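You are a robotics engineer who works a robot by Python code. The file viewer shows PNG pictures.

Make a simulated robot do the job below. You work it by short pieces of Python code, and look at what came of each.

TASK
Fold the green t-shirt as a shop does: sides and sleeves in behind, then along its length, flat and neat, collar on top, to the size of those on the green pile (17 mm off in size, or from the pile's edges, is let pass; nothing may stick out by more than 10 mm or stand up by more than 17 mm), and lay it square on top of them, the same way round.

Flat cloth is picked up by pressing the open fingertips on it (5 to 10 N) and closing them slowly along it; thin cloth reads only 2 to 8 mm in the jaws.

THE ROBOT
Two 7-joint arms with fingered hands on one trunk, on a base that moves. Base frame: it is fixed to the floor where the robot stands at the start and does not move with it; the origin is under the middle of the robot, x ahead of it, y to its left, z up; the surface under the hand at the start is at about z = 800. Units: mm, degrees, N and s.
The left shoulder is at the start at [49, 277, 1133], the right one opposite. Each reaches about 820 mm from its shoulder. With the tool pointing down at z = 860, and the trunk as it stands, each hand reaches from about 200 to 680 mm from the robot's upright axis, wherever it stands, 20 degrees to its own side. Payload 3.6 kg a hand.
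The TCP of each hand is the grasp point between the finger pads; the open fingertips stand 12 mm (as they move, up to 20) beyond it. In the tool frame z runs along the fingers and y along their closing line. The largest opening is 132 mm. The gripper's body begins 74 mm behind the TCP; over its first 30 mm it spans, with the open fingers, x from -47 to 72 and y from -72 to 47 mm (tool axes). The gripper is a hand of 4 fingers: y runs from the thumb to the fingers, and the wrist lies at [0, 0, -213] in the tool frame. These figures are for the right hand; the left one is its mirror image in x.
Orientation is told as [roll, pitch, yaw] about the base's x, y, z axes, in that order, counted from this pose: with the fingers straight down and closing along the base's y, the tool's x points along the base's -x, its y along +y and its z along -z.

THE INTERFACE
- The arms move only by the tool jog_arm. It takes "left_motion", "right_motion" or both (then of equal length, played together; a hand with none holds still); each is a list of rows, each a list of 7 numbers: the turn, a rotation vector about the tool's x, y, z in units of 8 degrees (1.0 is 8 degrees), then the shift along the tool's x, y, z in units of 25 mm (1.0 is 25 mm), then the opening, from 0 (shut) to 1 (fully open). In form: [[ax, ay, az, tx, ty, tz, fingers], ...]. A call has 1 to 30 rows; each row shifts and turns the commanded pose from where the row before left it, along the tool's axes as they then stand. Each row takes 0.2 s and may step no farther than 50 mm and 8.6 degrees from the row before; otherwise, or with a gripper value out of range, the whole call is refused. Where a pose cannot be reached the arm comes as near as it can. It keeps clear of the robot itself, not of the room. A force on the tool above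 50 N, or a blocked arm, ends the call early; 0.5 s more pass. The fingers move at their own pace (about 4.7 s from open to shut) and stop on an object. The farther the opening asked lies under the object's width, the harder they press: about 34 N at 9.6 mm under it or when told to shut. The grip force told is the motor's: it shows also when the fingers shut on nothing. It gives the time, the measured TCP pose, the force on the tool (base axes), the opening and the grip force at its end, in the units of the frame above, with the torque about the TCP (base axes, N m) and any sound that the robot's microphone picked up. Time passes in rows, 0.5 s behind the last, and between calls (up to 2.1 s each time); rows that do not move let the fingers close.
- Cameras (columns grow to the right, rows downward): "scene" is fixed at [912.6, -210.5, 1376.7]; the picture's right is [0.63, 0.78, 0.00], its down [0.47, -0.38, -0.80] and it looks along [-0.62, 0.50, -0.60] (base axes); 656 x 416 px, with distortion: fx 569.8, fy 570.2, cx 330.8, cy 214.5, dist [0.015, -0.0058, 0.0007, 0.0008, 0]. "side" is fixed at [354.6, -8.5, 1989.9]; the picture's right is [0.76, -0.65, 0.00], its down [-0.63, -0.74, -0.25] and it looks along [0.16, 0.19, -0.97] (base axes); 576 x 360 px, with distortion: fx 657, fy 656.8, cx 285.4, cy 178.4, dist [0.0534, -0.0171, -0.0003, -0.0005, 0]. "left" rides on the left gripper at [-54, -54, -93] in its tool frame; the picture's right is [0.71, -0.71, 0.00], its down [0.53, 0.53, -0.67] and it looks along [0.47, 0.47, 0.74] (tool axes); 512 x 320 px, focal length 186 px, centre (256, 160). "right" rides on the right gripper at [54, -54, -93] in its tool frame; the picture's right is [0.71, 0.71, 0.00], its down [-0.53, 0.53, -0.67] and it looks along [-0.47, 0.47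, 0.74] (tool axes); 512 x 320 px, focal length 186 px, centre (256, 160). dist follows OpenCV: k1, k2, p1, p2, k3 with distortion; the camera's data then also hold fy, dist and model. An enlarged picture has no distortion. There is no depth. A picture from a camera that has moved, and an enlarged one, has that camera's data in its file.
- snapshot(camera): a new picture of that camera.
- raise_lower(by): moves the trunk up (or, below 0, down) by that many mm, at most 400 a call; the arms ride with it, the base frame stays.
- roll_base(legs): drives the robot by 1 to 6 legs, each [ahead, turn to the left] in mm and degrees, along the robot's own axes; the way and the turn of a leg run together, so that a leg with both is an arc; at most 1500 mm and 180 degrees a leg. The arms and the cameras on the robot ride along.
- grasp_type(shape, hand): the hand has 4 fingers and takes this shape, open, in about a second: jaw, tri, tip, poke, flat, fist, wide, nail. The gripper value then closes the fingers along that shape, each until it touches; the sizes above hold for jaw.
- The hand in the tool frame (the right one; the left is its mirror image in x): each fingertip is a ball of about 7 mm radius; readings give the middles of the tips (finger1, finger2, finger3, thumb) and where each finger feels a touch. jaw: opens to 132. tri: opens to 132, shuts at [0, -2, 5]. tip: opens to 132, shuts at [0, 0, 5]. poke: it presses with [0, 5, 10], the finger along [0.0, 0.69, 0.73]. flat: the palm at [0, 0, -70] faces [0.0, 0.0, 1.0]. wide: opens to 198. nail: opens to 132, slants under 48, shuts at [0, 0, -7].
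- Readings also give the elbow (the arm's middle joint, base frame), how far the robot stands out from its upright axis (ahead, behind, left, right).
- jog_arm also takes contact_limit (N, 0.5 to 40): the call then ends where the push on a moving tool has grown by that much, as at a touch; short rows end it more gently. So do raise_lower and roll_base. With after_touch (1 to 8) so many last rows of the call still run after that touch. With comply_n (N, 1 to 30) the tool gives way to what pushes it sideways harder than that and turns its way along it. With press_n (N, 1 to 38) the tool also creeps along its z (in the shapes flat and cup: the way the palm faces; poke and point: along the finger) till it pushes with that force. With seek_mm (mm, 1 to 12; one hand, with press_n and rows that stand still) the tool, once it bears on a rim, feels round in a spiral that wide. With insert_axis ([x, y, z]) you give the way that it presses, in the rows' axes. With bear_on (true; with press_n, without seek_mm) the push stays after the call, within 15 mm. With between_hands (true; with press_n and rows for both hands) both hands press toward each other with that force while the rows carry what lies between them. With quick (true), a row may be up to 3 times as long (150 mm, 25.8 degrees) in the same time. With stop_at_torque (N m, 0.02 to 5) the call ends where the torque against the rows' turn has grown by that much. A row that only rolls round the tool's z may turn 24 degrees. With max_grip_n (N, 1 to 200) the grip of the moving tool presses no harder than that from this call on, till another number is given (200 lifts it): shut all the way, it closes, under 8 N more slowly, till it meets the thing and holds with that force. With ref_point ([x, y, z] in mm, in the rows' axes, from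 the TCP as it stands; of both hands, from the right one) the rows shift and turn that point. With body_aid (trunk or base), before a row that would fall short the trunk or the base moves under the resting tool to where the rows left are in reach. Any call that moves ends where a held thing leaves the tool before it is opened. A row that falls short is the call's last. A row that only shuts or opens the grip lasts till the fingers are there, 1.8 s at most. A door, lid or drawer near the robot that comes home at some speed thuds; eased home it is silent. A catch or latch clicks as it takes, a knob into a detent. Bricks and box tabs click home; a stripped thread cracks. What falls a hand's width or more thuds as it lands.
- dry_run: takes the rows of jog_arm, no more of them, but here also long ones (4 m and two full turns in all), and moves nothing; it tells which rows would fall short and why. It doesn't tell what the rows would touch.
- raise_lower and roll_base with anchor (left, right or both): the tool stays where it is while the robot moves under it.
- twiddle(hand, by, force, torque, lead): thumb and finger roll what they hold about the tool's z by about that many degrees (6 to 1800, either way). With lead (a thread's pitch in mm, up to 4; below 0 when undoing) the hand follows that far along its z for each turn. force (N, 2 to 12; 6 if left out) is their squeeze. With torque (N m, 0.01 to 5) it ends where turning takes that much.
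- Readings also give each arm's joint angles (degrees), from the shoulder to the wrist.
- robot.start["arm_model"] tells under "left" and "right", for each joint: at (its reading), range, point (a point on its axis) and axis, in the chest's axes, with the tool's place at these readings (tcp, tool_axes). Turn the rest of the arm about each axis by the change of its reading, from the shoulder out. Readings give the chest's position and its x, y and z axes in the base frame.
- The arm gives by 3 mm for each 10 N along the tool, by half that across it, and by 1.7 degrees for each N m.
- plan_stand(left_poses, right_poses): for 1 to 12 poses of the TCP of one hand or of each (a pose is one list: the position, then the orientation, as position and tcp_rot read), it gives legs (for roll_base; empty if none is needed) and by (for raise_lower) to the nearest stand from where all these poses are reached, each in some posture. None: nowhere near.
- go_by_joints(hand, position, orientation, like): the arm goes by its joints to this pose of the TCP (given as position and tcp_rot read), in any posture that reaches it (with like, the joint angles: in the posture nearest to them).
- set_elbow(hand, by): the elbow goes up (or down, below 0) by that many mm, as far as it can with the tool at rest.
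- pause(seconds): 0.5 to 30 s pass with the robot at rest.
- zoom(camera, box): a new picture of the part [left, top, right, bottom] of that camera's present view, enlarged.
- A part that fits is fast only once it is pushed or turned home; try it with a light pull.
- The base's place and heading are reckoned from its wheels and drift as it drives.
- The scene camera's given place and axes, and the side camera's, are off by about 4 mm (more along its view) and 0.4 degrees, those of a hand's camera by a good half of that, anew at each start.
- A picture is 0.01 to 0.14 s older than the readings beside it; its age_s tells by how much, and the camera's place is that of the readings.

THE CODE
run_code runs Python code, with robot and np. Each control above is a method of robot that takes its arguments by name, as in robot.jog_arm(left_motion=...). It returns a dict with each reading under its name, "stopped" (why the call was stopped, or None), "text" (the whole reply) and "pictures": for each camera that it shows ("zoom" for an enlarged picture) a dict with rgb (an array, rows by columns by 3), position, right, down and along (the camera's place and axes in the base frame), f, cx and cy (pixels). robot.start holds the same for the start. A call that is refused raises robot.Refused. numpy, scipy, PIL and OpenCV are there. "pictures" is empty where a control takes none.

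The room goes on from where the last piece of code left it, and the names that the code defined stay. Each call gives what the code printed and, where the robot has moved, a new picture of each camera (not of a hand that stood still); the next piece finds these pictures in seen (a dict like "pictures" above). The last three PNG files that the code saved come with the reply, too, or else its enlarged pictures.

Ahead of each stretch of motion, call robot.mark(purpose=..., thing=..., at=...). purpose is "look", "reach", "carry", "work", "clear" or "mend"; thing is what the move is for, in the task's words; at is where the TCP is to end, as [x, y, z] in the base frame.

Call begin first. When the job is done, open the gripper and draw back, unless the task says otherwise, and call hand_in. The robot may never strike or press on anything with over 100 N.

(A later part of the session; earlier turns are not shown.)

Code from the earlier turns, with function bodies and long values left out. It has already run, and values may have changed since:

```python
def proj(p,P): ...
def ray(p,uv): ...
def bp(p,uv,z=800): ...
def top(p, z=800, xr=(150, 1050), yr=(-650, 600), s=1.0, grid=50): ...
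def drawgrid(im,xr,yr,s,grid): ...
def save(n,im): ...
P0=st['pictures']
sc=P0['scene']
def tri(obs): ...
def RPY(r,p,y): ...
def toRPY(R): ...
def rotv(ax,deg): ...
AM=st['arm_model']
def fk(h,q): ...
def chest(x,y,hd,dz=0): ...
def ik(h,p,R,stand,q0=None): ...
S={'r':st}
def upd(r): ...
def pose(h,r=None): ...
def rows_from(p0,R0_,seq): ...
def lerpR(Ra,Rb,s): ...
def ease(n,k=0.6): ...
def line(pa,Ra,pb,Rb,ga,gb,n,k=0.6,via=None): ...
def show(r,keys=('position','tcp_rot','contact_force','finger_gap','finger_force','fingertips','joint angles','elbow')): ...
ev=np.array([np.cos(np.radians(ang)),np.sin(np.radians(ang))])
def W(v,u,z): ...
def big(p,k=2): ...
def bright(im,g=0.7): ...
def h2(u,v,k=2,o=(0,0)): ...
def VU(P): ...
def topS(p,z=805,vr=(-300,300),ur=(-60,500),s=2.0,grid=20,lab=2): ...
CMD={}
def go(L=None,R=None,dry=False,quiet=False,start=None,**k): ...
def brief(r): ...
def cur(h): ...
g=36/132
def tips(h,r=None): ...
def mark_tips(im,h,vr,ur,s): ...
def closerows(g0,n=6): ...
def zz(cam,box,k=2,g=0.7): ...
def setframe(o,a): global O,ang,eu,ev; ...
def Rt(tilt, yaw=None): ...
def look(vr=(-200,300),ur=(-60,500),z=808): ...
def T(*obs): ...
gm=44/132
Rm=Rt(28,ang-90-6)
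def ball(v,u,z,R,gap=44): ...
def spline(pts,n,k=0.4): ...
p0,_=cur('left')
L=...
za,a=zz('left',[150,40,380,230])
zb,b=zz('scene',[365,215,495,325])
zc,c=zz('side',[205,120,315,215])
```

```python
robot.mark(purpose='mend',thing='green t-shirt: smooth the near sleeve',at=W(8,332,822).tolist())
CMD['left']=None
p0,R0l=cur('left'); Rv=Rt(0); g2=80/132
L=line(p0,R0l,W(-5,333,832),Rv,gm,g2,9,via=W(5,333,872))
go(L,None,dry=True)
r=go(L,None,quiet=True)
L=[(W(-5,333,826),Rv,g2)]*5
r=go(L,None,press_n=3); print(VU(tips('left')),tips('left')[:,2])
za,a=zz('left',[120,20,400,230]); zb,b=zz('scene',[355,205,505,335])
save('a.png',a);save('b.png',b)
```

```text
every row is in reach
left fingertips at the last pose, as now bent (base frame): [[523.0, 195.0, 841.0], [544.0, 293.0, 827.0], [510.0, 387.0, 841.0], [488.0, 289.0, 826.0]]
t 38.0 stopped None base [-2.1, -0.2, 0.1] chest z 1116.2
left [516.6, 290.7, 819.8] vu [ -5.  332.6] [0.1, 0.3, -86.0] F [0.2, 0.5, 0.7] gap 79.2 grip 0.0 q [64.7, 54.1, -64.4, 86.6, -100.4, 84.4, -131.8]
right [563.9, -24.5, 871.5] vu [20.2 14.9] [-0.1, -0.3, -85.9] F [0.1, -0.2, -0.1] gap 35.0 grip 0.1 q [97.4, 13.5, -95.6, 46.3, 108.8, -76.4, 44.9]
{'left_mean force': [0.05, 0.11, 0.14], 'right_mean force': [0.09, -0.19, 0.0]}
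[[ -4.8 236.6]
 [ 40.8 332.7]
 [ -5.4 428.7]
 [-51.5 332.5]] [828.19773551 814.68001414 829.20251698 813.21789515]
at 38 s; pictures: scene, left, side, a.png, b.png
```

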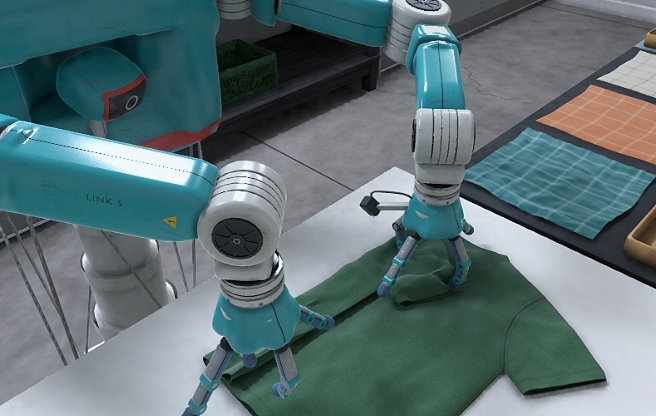

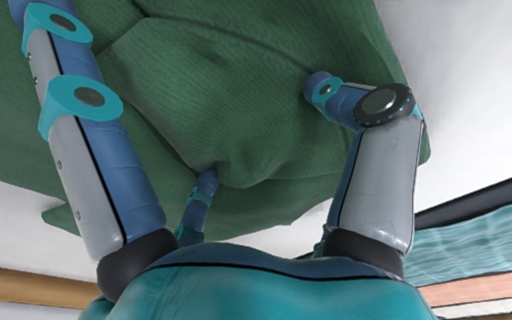

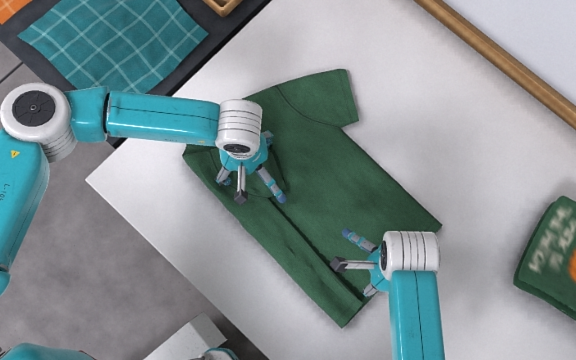

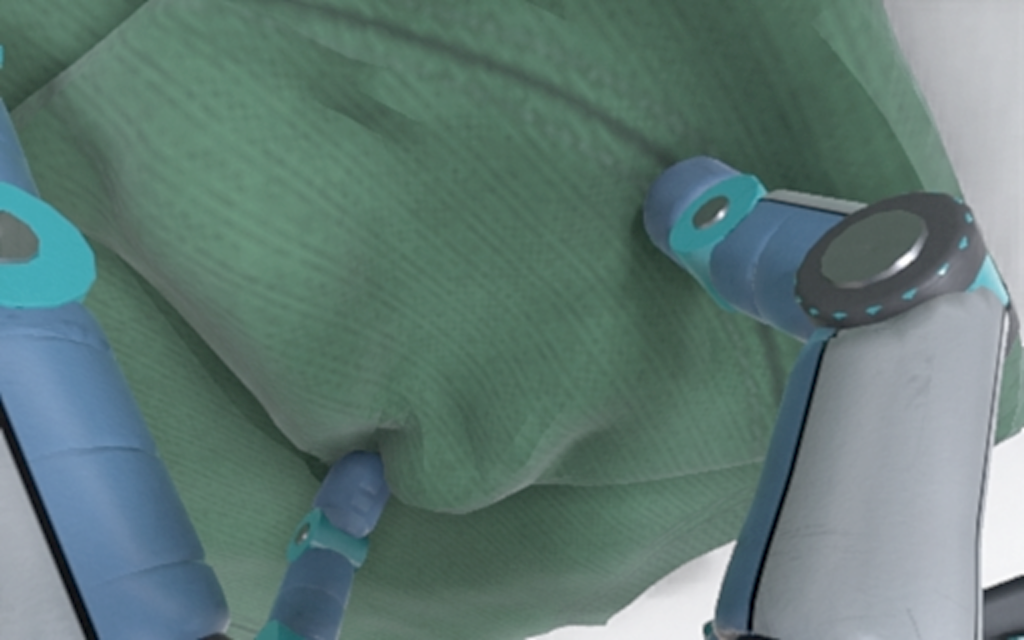

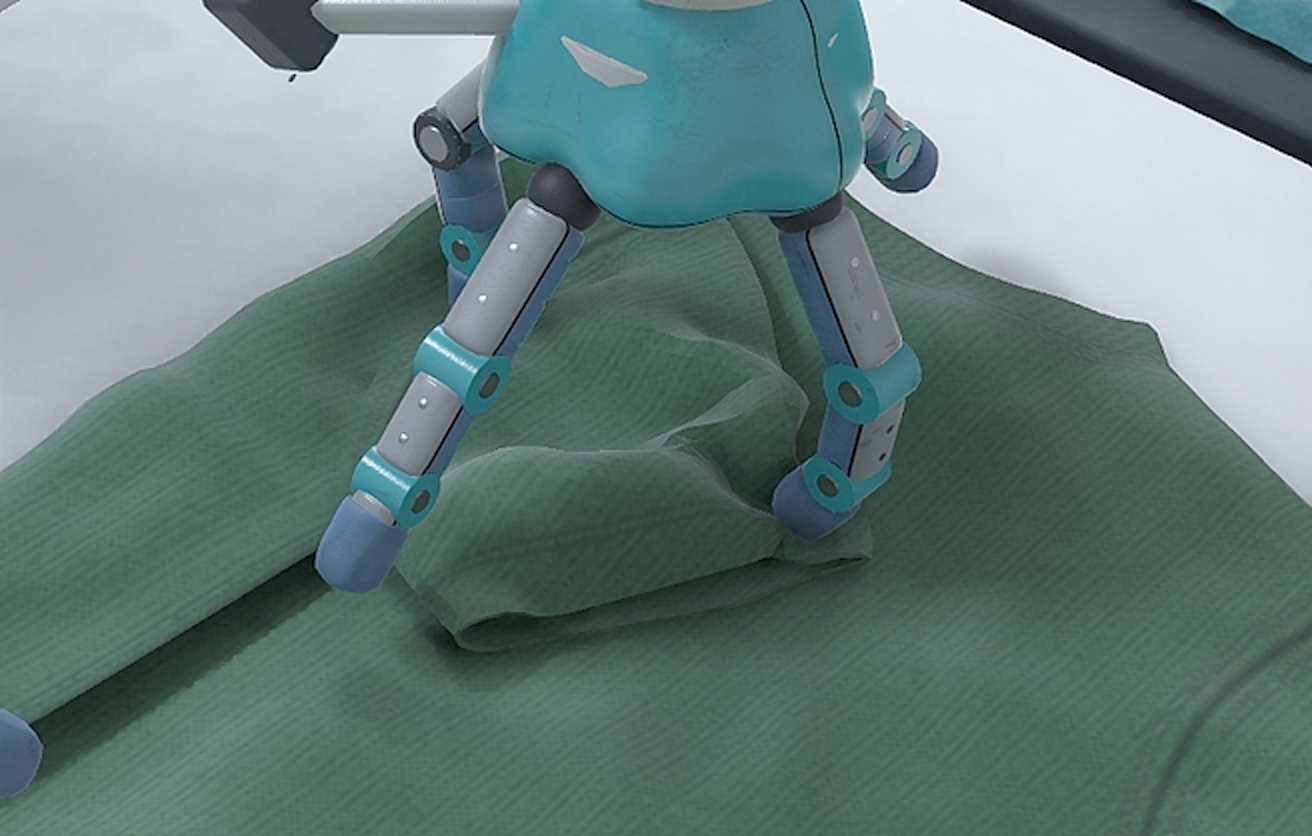

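```python
p0,R0l=pose('left'); g3=104/132
L=[(p0,R0l,g2)]*3+[(p0+np.r_[ev*12*s,0],R0l,g2+(g3-g2)*s) for s in np.arange(1,7)/6]
r=go(L,None,press_n=3); print(VU(tips('left')),tips('left')[:,2])
za,a=zz('left',[120,20,400,230]); zb,b=zz('scene',[355,205,505,335])
save('a.png',a);save('b.png',b)
```

```text
t 40.8 stopped None base [-2.1, -0.2, 0.1] chest z 1116.2
left [528.7, 292.3, 817.8] vu [  7.1 333.4] [0.1, 0.3, -86.0] F [-0.3, 0.0, 1.2] gap 109.9 grip 10.4 q [65.4, 52.5, -64.6, 82.6, -100.3, 84.2, -134.0]
right [563.8, -24.4, 871.5] vu [20.1 15. ] [-0.1, -0.3, -85.9] F [-0.1, -0.1, 0.0] gap 35.0 grip 0.0 q [97.4, 13.5, -95.6, 46.3, 108.8, -76.4, 44.9]
[[  7.4 237.3]
 [ 71.6 333.1]
 [  6.8 429.4]
 [-55.8 333.8]] [826.19773551 814.41105466 827.20251698 813.19238327]
at 41 s; pictures: scene, left, side, a.png, b.png
```

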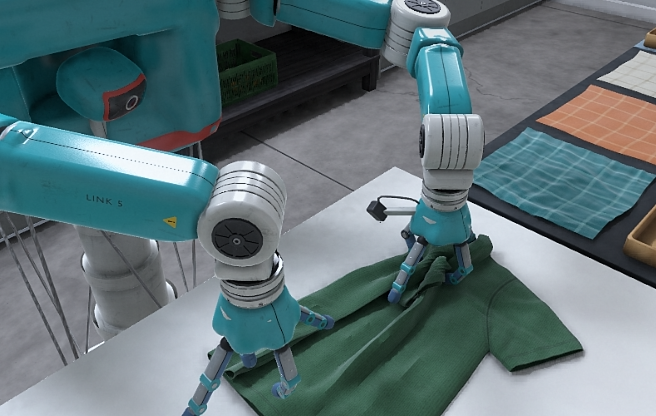

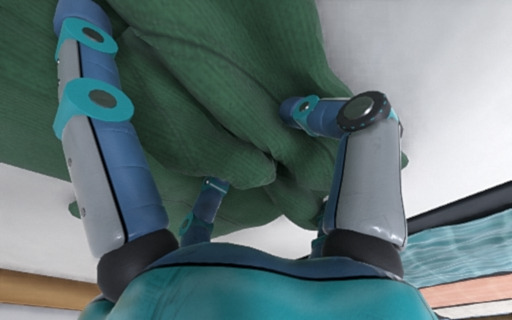

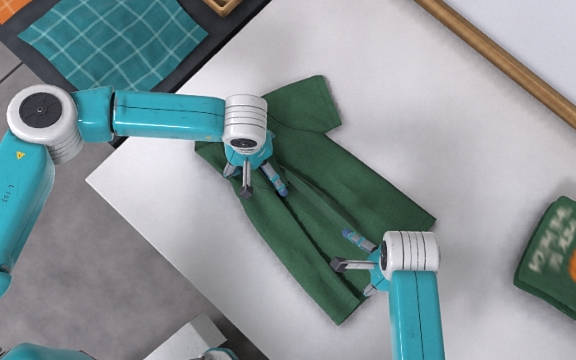

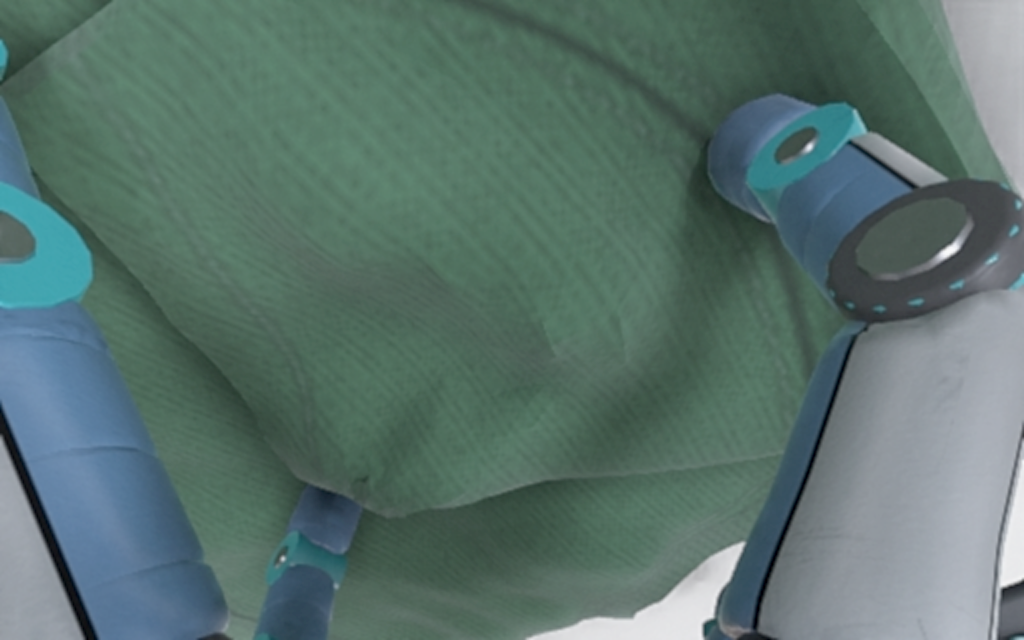

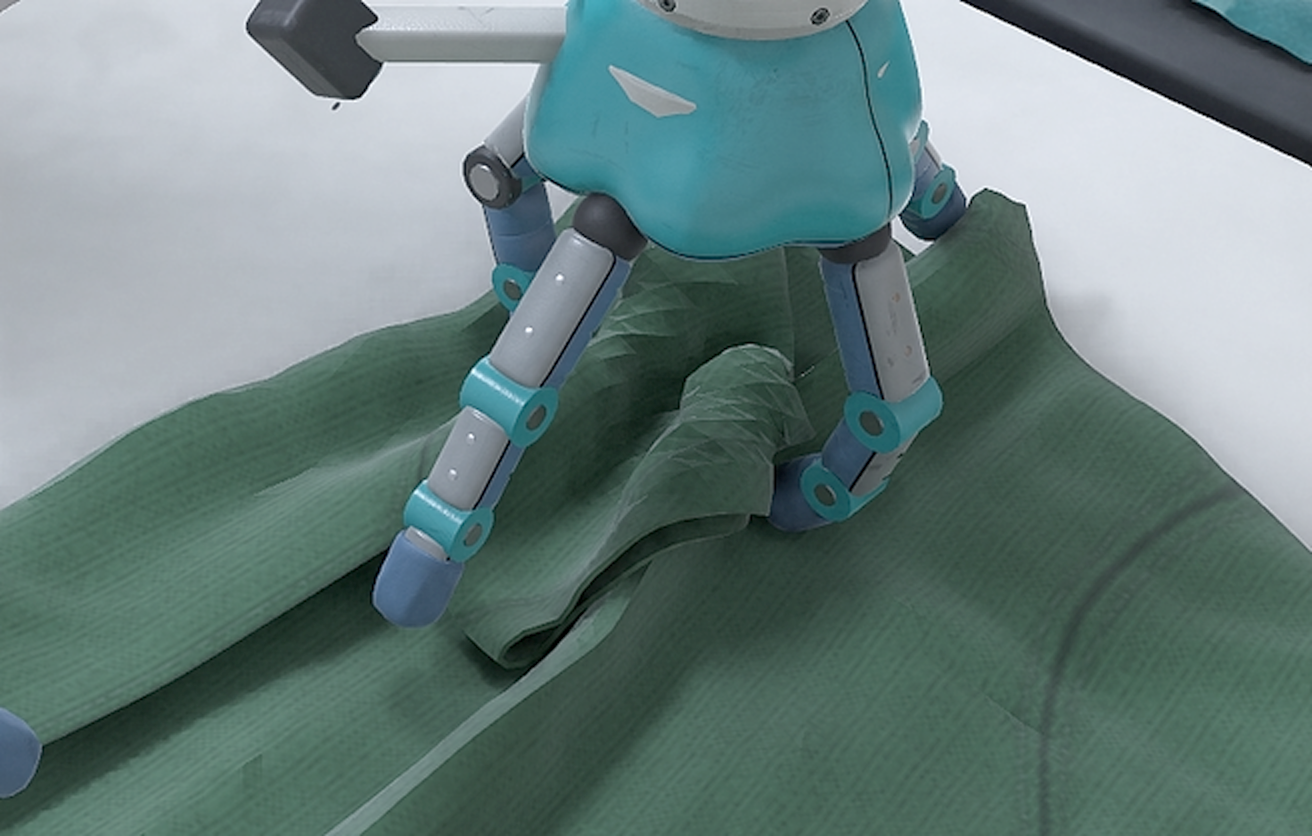

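```python
r=upd(robot.pause(seconds=0.5)); brief(r); print(r['left_fingertips']); print(VU(tips('left')),tips('left')[:,2])
s_=look()
za,a=zz('left',[120,20,400,230]); zb,b=zz('scene',[300,190,600,400])
save('b.png',a);save('c.png',b)
```

```text
t 42.4 stopped None base [-2.1, -0.2, 0.1] chest z 1116.2
left [528.7, 292.2, 818.3] vu [  7.1 333.3] [0.1, 0.3, -86.0] F [-0.1, -0.2, 2.7] gap 41.3 grip 0.8 q [65.4, 52.5, -64.6, 82.7, -100.2, 84.2, -134.0]
right [563.8, -24.5, 871.6] vu [20.1 14.9] [-0.1, -0.3, -85.9] F [0.2, -0.1, -0.1] gap 35.0 grip 0.1 q [97.4, 13.5, -95.6, 46.3, 108.8, -76.4, 44.9]
{'left_mean force': [-0.1, -0.07, 2.23], 'right_mean force': [0.04, -0.15, -0.06]}
[[-89.5, 0.6, -3.4], [-0.3, 25.8, 3.8], [89.1, 0.5, -2.8], [-1.0, -23.9, 3.7]]
[[  7.7 243.8]
 [ 32.9 333. ]
 [  7.6 422.4]
 [-16.8 332.3]] [821.23237663 814.54351594 821.56735438 814.55310761]
at 42 s; pictures: scene, left, side, a.png, b.png, c.png
```

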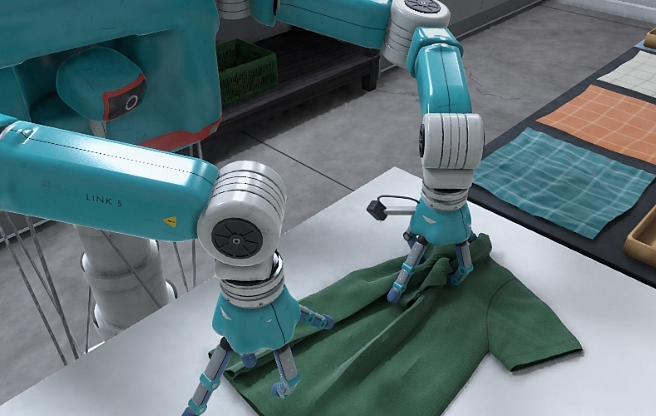

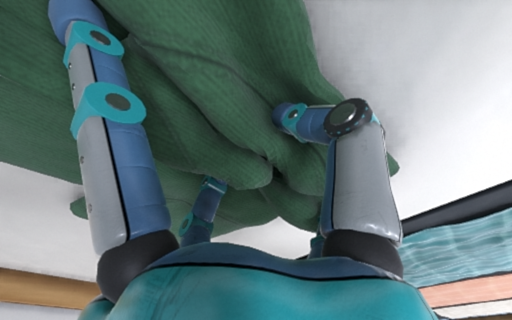

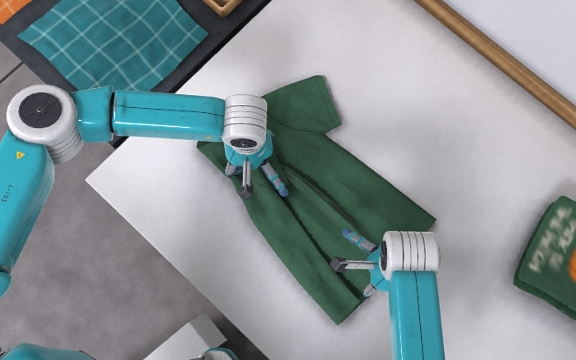

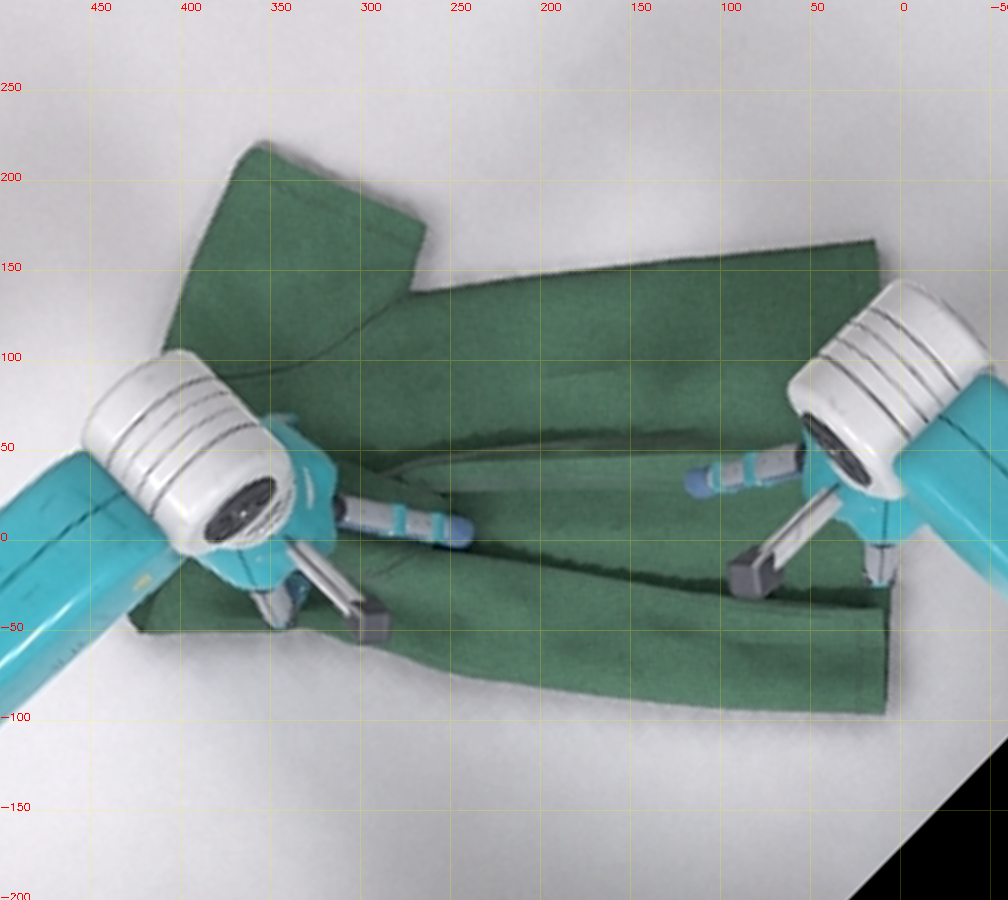

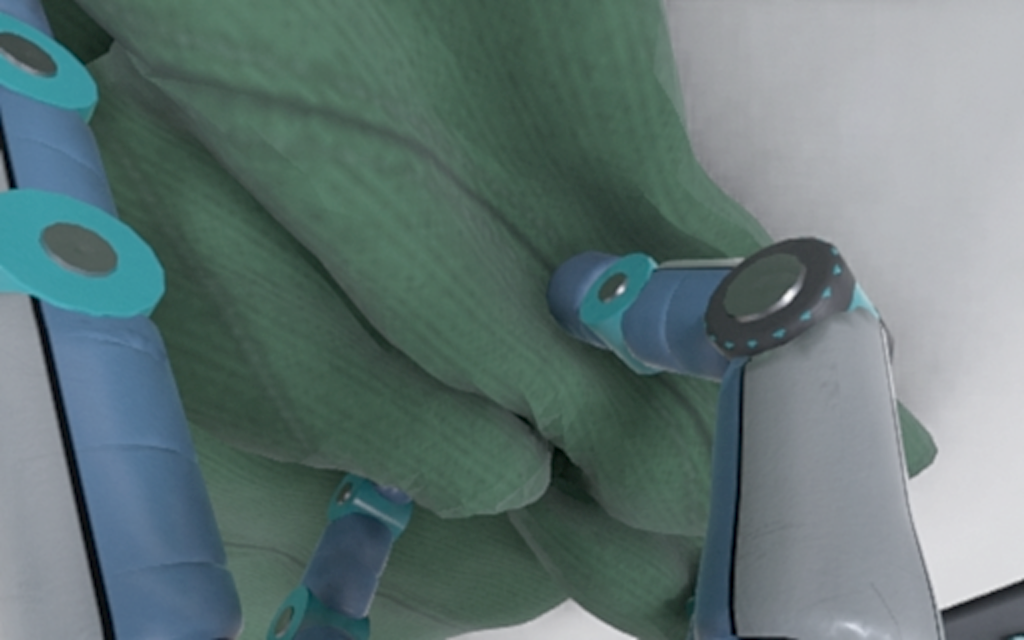

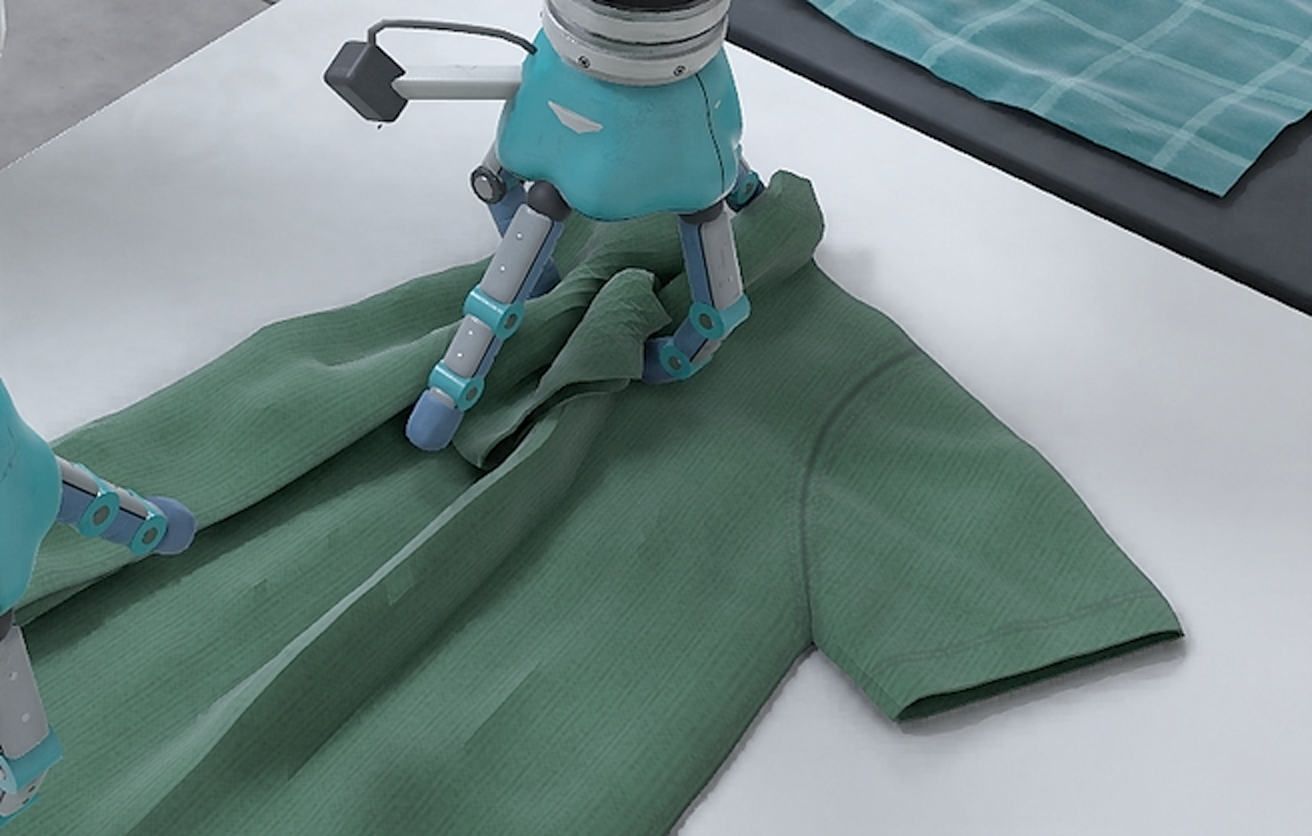

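```python
robot.mark(purpose='mend',thing='green t-shirt: spread the gathered cloth back',at=W(7,333,875).tolist())
CMD['left']=None
p0,R0l=pose('left')
L=[(p0,R0l,0.84),(p0,R0l,0.89)]+[(p0+[0,0,dz],R0l,1.0) for dz in (8,22,38,50,57)]
r=go(L,None); print(VU(tips('left')),tips('left')[:,2])
s_=look()
za,a=zz('left',[120,20,400,230]); zb,b=zz('scene',[300,190,600,400])
save('b.png',a);save('c.png',b)
```

```text
t 45.2 stopped None base [-2.1, -0.2, 0.1] chest z 1116.2
left [528.6, 292.0, 874.0] vu [  7.  333.1] [0.1, 0.3, -86.1] F [0.1, -0.1, -0.6] gap 130.6 grip 0.0 q [69.8, 55.3, -62.5, 85.3, -96.5, 89.6, -133.1]
right [563.9, -24.4, 871.4] vu [20.2 15. ] [-0.1, -0.3, -85.9] F [0.2, -0.2, 0.0] gap 35.0 grip 0.1 q [97.4, 13.5, -95.6, 46.3, 108.8, -76.4, 44.9]
[[  6.8 237.2]
 [ 79.9 333. ]
 [  7.6 430. ]
 [-66.3 333.9]] [883.39824388 869.42730428 884.1084404  869.17580594]
at 45 s; pictures: scene, left, side, a.png, b.png, c.png
```

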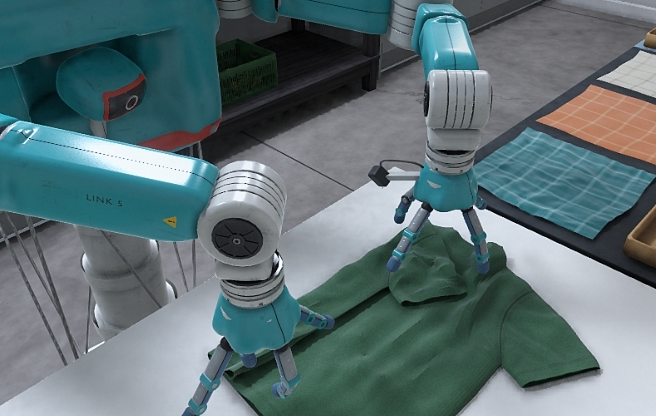

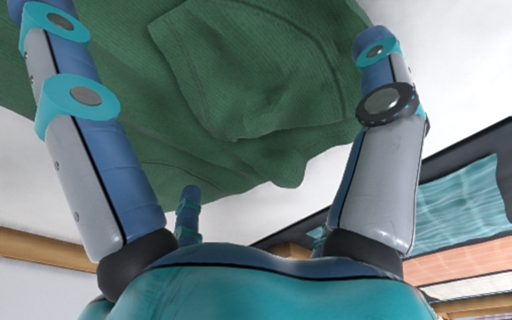

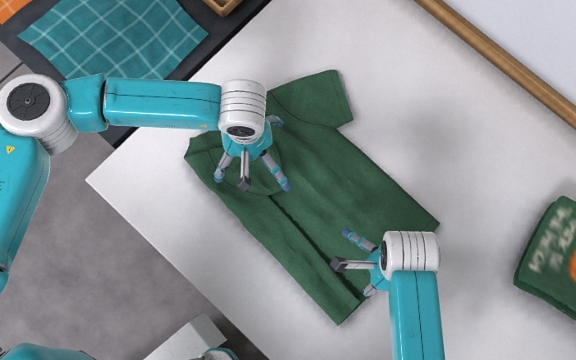

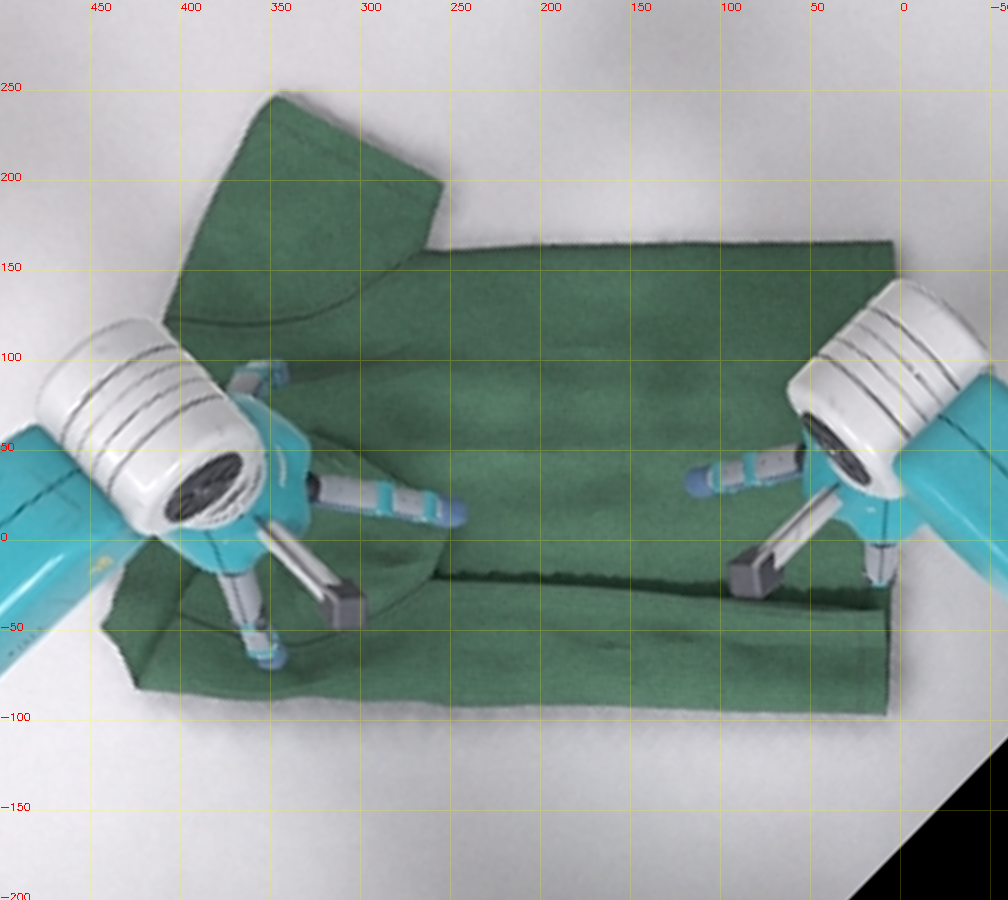

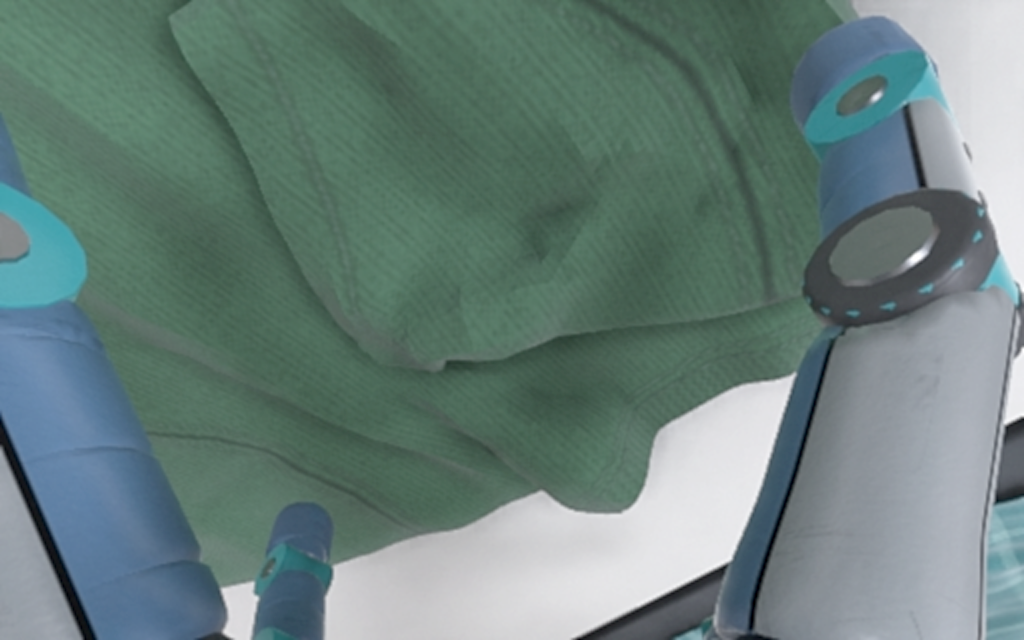

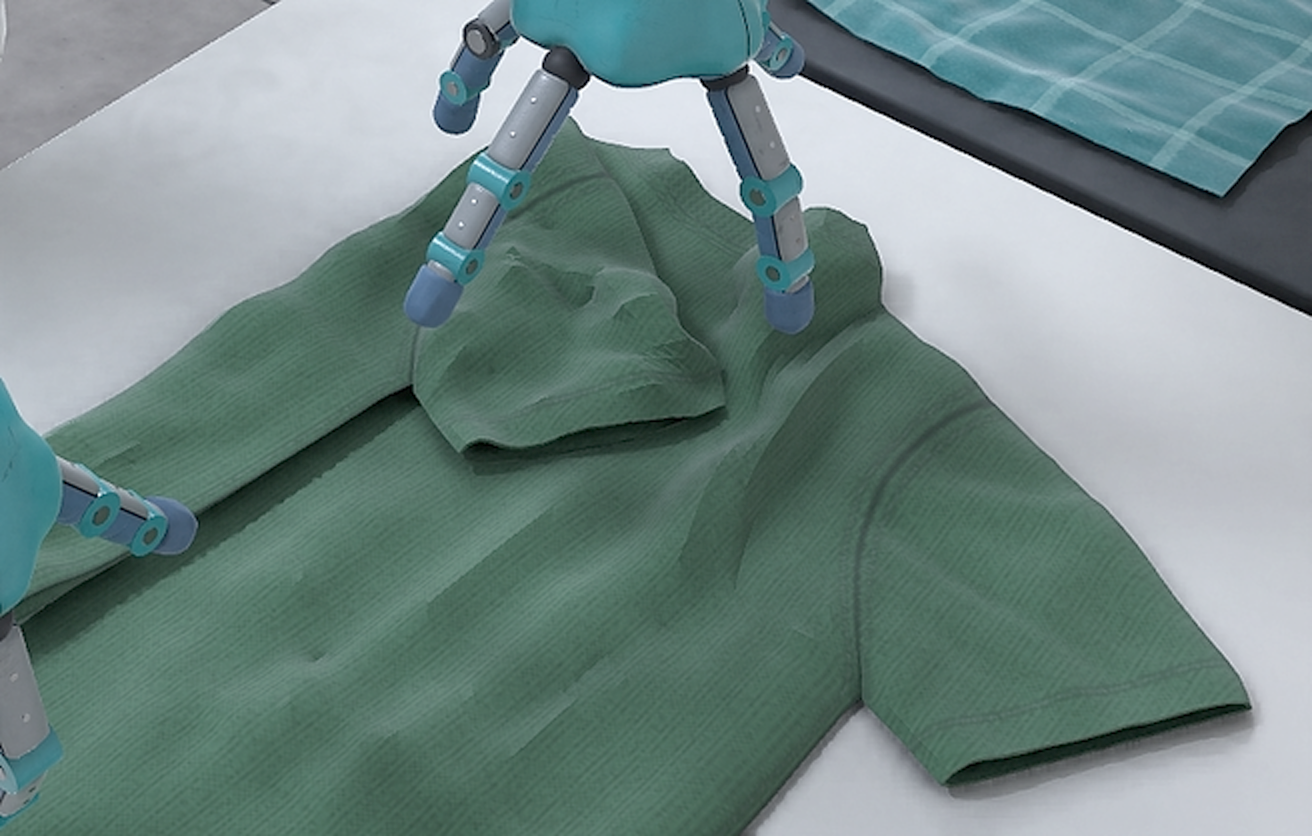

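```python
def plane(p,a,b):
    r=ray(p,[a,b]); n=np.cross(r[0],r[1]); n/=np.linalg.norm(n); return n,n@np.array(p['position'])
def atz(pl1,pl2,z):
    return np.round(np.linalg.solve(np.array([pl1[0],pl2[0],[0,0,1]]),[pl1[1],pl2[1],z]))
Ws={'A':((398,285),(437,545)),'B':((384,290),(389,572)),'C':((305,320),(374,580))}
Wl={'1':((823,168),(975,305)),'2':((845,262),(930,335))}
for k,(a,b) in Ws.items():
    for k2,(c,d) in Wl.items():
        p1=plane(sc,h2(*a),h2(*b)); p2=plane(P0['left'],h2(*c),h2(*d))
        print(k,k2,atz(p1,p2,880),atz(p1,p2,790),atz(p1,p2,700))
nrm=np.array([np.cos(np.radians(6.2)),np.sin(np.radians(6.2))])
def test(stand,items):
    out=[]
    for h,p,R in items:
        q0=np.array(S['r'][h+'_joint angles']); q0[6]=0
        q,e,el=ik(h,p,R,stand,q0)
        c,Rc=chest(*stand); sh=c+Rc@np.array(AM[h]['point'][1]); dist=np.linalg.norm(p-213*R[:,2]-sh)
        out.append(f"{h[0]} d{dist:.0f} e{e:.0f} q{np.round(q).astype(int).tolist()}")
    print(stand,'n',round(np.array(stand[:2])@nrm)); [print('   ',o) for o in out]
items=[('left',W(240,322,815),RPY(0,0,-24)),('right',W(160,30,810),RPY(0,0,4)),('left',W(-50,322,835),RPY(0,0,32)),('right',W(25,30,825),RPY(0,0,4)),
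       ('left',W(62,420,815),RPY(0,0,4)),('right',W(-62,420,815),RPY(0,0,4)),('left',W(62,20,835),RPY(0,0,4)),('right',W(-62,20,835),RPY(0,0,4))]
for s in [(165,60,6),(160,110,6),(160,140,6)]: test(s,items)
```

```text
A 1 [110. 150. 880.] [125. 142. 790.] [139. 135. 700.]
A 2 [ 58. 173. 880.] [ 60. 172. 790.] [ 61. 170. 700.]
B 1 [ 90. 145. 880.] [ 88. 133. 790.] [ 86. 121. 700.]
B 2 [ 42. 170. 880.] [ 27. 164. 790.] [ 13. 159. 700.]
C 1 [-36. 112. 880.] [-11. 107. 790.] [ 15. 103. 700.]
C 2 [-109.  135.  880.] [-99. 136. 790.] [-89. 136. 700.]
(165, 60, 6) n 171
    l d586 e0 q[79, 22, -69, 38, -99, 82, -90]
    r d518 e0 q[90, 31, -99, 74, 100, -66, -31]
    l d305 e0 q[61, 53, -67, 130, -106, 91, 23]
    r d395 e0 q[94, 41, -101, 110, 89, -63, -1]
    l d407 e0 q[62, 61, -68, 106, -101, 81, -35]
    r d629 e53 q[103, -20, -90, 51, 100, -68, 1]
    l d557 e0 q[86, -4, -72, 56, -102, 87, -17]
    r d315 e0 q[93, 43, -99, 129, 81, -66, 17]
(160, 110, 6) n 171
    l d597 e0 q[82, 13, -69, 27, -99, 82, -91]
    r d505 e0 q[89, 39, -99, 78, 99, -65, -33]
    l d324 e0 q[65, 44, -69, 126, -107, 93, 29]
    r d376 e0 q[93, 49, -102, 115, 88, -62, -5]
    l d409 e0 q[65, 54, -69, 105, -103, 83, -29]
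    r d585 e13 q[101, -20, -90, 50, 99, -72, 0]
    l d594 e0 q[92, -18, -70, 31, -101, 84, -26]
    r d293 e0 q[91, 53, -101, 134, 79, -65, 12]
(160, 140, 6) n 174
    l d602 e0 q[84, 5, -68, 16, -99, 81, -94]
    r d496 e0 q[89, 43, -100, 81, 99, -64, -35]
    l d336 e0 q[67, 38, -70, 123, -107, 94, 32]
    r d366 e0 q[92, 54, -104, 117, 87, -61, -8]
    l d411 e0 q[66, 50, -70, 105, -103, 84, -25]
    r d558 e0 q[103, -17, -94, 56, 103, -70, 2]
    l d615 e16 q[100, -20, -90, 29, -76, 76, -26]
    r d281 e0 q[91, 59, -102, 136, 77, -65, 9]
at 45 s; pictures: none, as the robot has not moved
```

```python
robot.mark(purpose='reach',thing='green t-shirt: far sleeve and far hem corner',at=W(228,322,815).tolist())
t0=S['r']['t']
r=upd(robot.roll_base(legs=[[165,6]])); brief(r); CMD['left']=CMD['right']=None
print(r['t']-t0); print(r['text'][-600:])
s_=look()
```

```text
t 47.2 stopped None base [167.1, 11.1, 6.0] chest z 1116.2
left [660.2, 352.7, 874.7] vu [142.5 384.5] [0.1, 0.3, -79.9] F [-0.5, 0.3, 0.1] gap 130.6 grip 0.1 q [69.8, 55.3, -62.5, 85.5, -96.5, 89.6, -133.0]
right [730.0, 42.1, 871.3] vu [190.5  69.8] [-0.1, -0.3, -79.7] F [0.1, -0.3, 0.1] gap 35.3 grip 0.1 q [97.4, 13.4, -95.6, 46.2, 108.8, -76.4, 44.9]
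2.0
3, -79.7]
right_contact_force: [0.1, -0.3, 0.1]
right_torque: [0.05, 0.01, 0.0]
right_finger_gap: 35.3
right_finger_force: 0.1
right_shape: tip
right_fingertips: [[91.8, -0.2, -6.0], [0.5, 23.7, 6.7], [-91.5, 0.4, -6.1], [0.6, -24.9, 4.8]]
right_joint angles: [97.4, 13.4, -95.6, 46.2, 108.8, -76.4, 44.9]
right_elbow: [545.1, -173.0, 1145.9]
trunk travel left (down, up): [-393.0, 282.0]
robot x, y, heading: [167.1, 11.1, 6.0]
stands out: [620.0, 260.0, 540.0, 350.0]
chest position: [176.5, 6.4, 1116.2]
chest axes: [[0.9933, 0.1075, -0.0417], [-0.1076, 0.9942, -0.0002], [0.0414, 0.0047, 0.9991]]
at 47 s; pictures: scene, right, left, side, a.png
```

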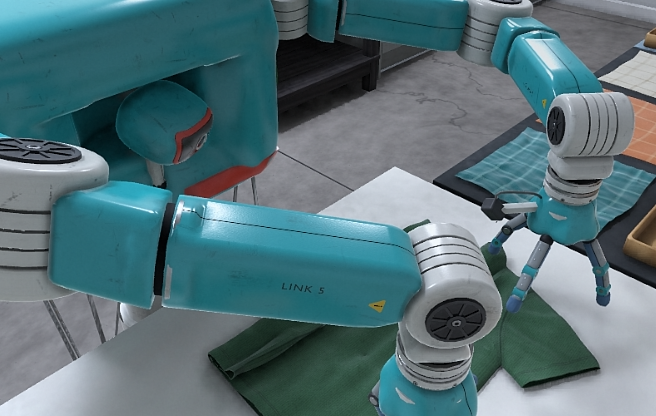

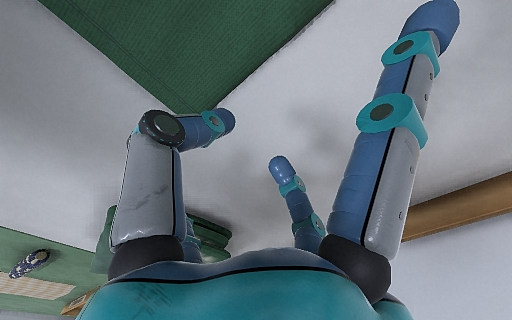

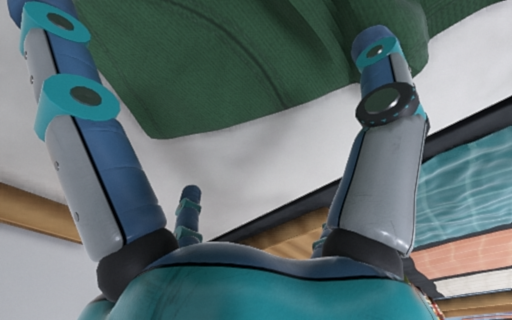

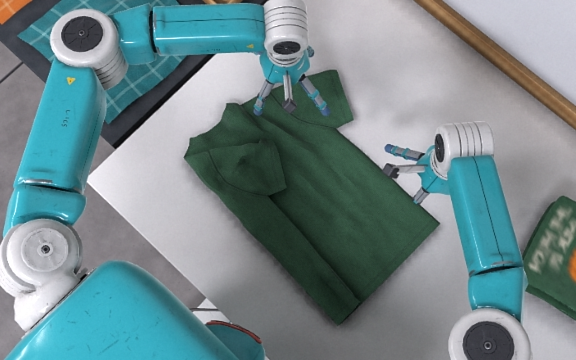

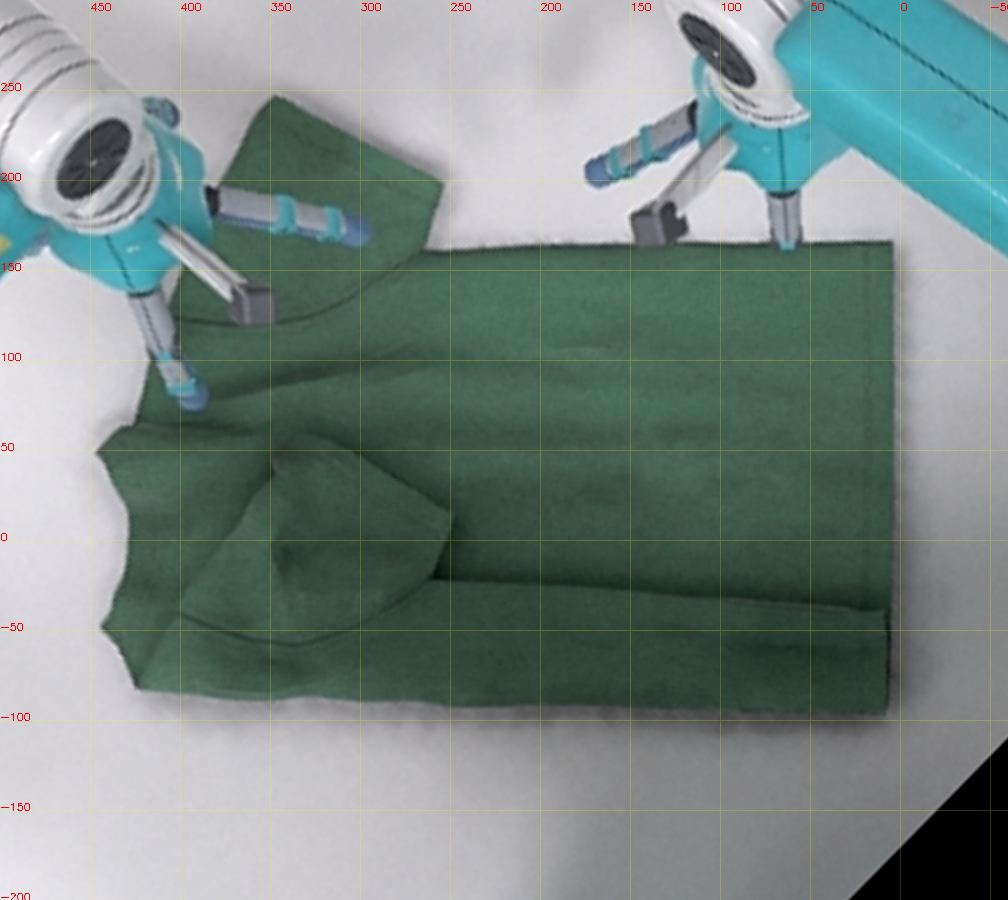

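```python
zl=robot.zoom(camera='left',box=[40,20,330,170])['pictures']['zoom']
zr=robot.zoom(camera='right',box=[60,0,330,170])['pictures']['zoom']
save('a.png',topS(zl,807,(100,280),(220,440),4,10))
save('b.png',topS(zr,802,(60,220),(-40,160),4,10))
save('c.png',topS(s_,806,(100,280),(220,440),4,10))
```

```text
at 47 s; pictures: a.png, b.png, c.png
```

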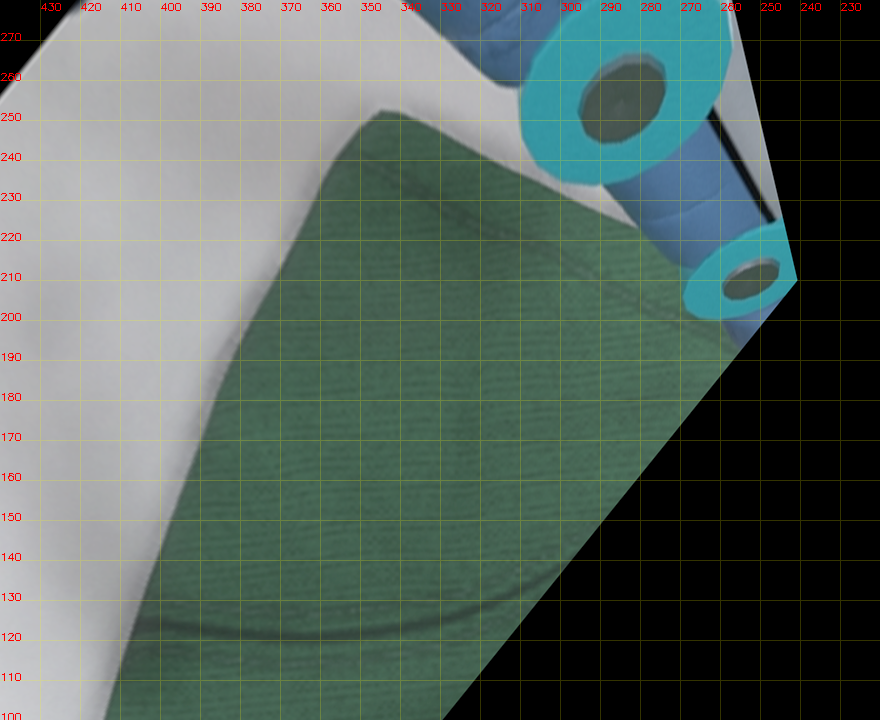

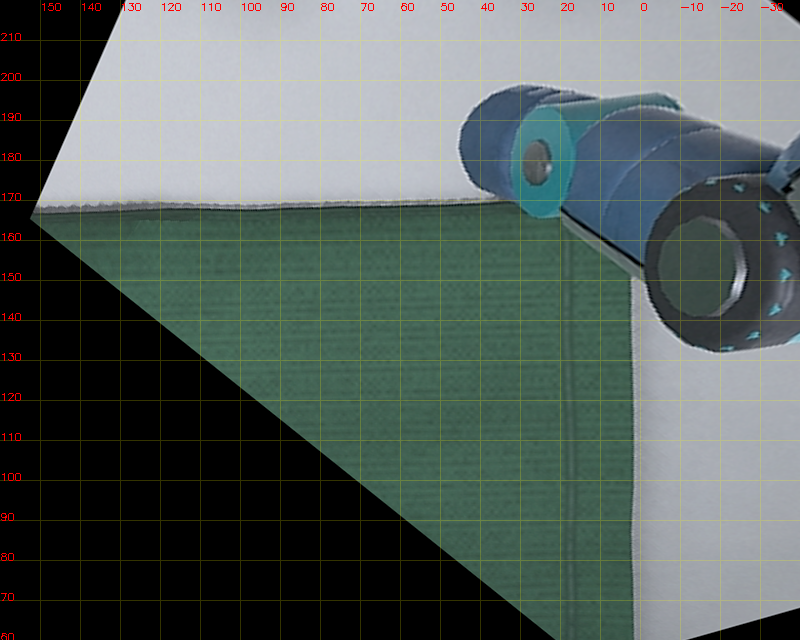

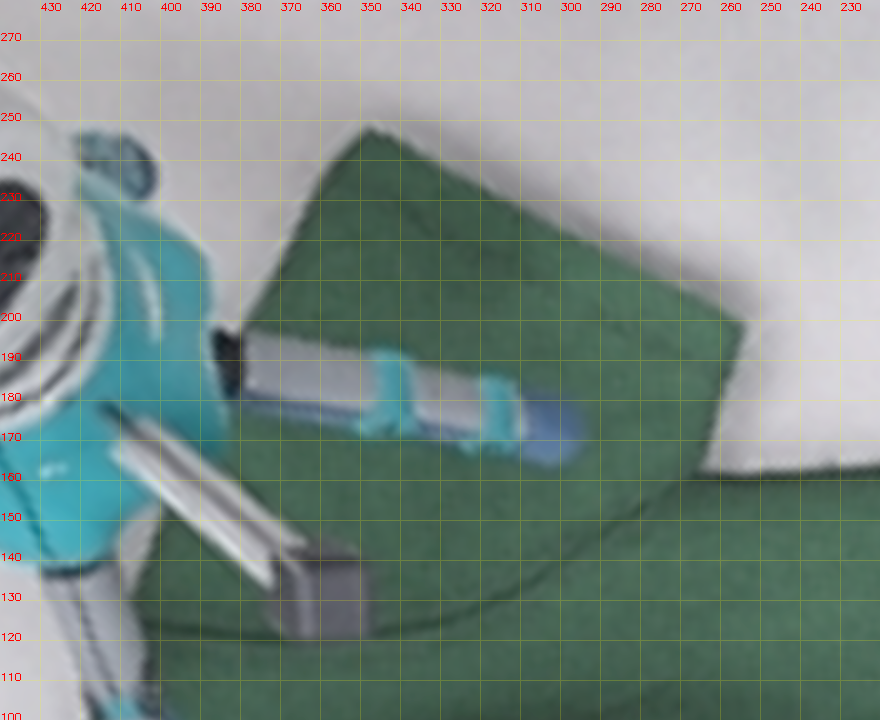

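```python
robot.mark(purpose='reach',thing='green t-shirt: far cuff and far hem corner',at=W(232,327,815).tolist())
RL=RPY(0,0,-20.4); RR=RPY(0,0,4); g30=30/132
pl,Rl=pose('left');pr,Rr=pose('right'); n=18
L=line(pl,Rl,W(232,327,828),RL,1,g30,n,via=W(215,335,880)); Rr_=line(pr,Rr,W(162,29,822),RR,g,g30,n,via=W(168,35,875))
L=[(p,R,max(g30,1-(1-g30)*(i+1)/15)) for i,(p,R,_) in enumerate(L)]
go(L,Rr_,dry=True)
r=go(L,Rr_)
save('a.png',mark_tips(topS(robot.snapshot(camera='left')['pictures']['left'],807,(180,280),(270,390),6,10),'left',(180,280),(270,390),6))
save('b.png',mark_tips(topS(robot.snapshot(camera='right')['pictures']['right'],802,(110,210),(-30,90),6,10),'right',(110,210),(-30,90),6))
```

```text
every row is in reach
left fingertips at the last pose, as now bent (base frame): [[844.0, 268.0, 837.0], [779.0, 370.0, 823.0], [663.0, 335.0, 838.0], [728.0, 233.0, 823.0]]
right fingertips at the last pose, as now bent (base frame): [[613.0, -7.0, 828.0], [703.0, 23.0, 816.0], [797.0, 5.0, 828.0], [706.0, -26.0, 817.0]]
t 51.2 stopped None base [167.1, 11.1, 6.0] chest z 1115.5
left [754.2, 301.1, 828.1] vu [232.7 326.4] [-0.1, 0.0, -20.5] F [-0.1, -0.1, 0.1] gap 28.3 grip 0.1 q [75.8, 31.1, -64.4, 46.6, -101.2, 85.5, -87.9]
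right [704.1, -1.0, 821.9] vu [161.7  28.6] [-0.2, 0.1, 3.9] F [0.0, -0.3, -0.1] gap 30.0 grip 0.1 q [90.9, 23.4, -93.8, 65.2, 99.4, -71.2, -29.8]
at 51 s; pictures: scene, right, left, side, a.png, b.png
```

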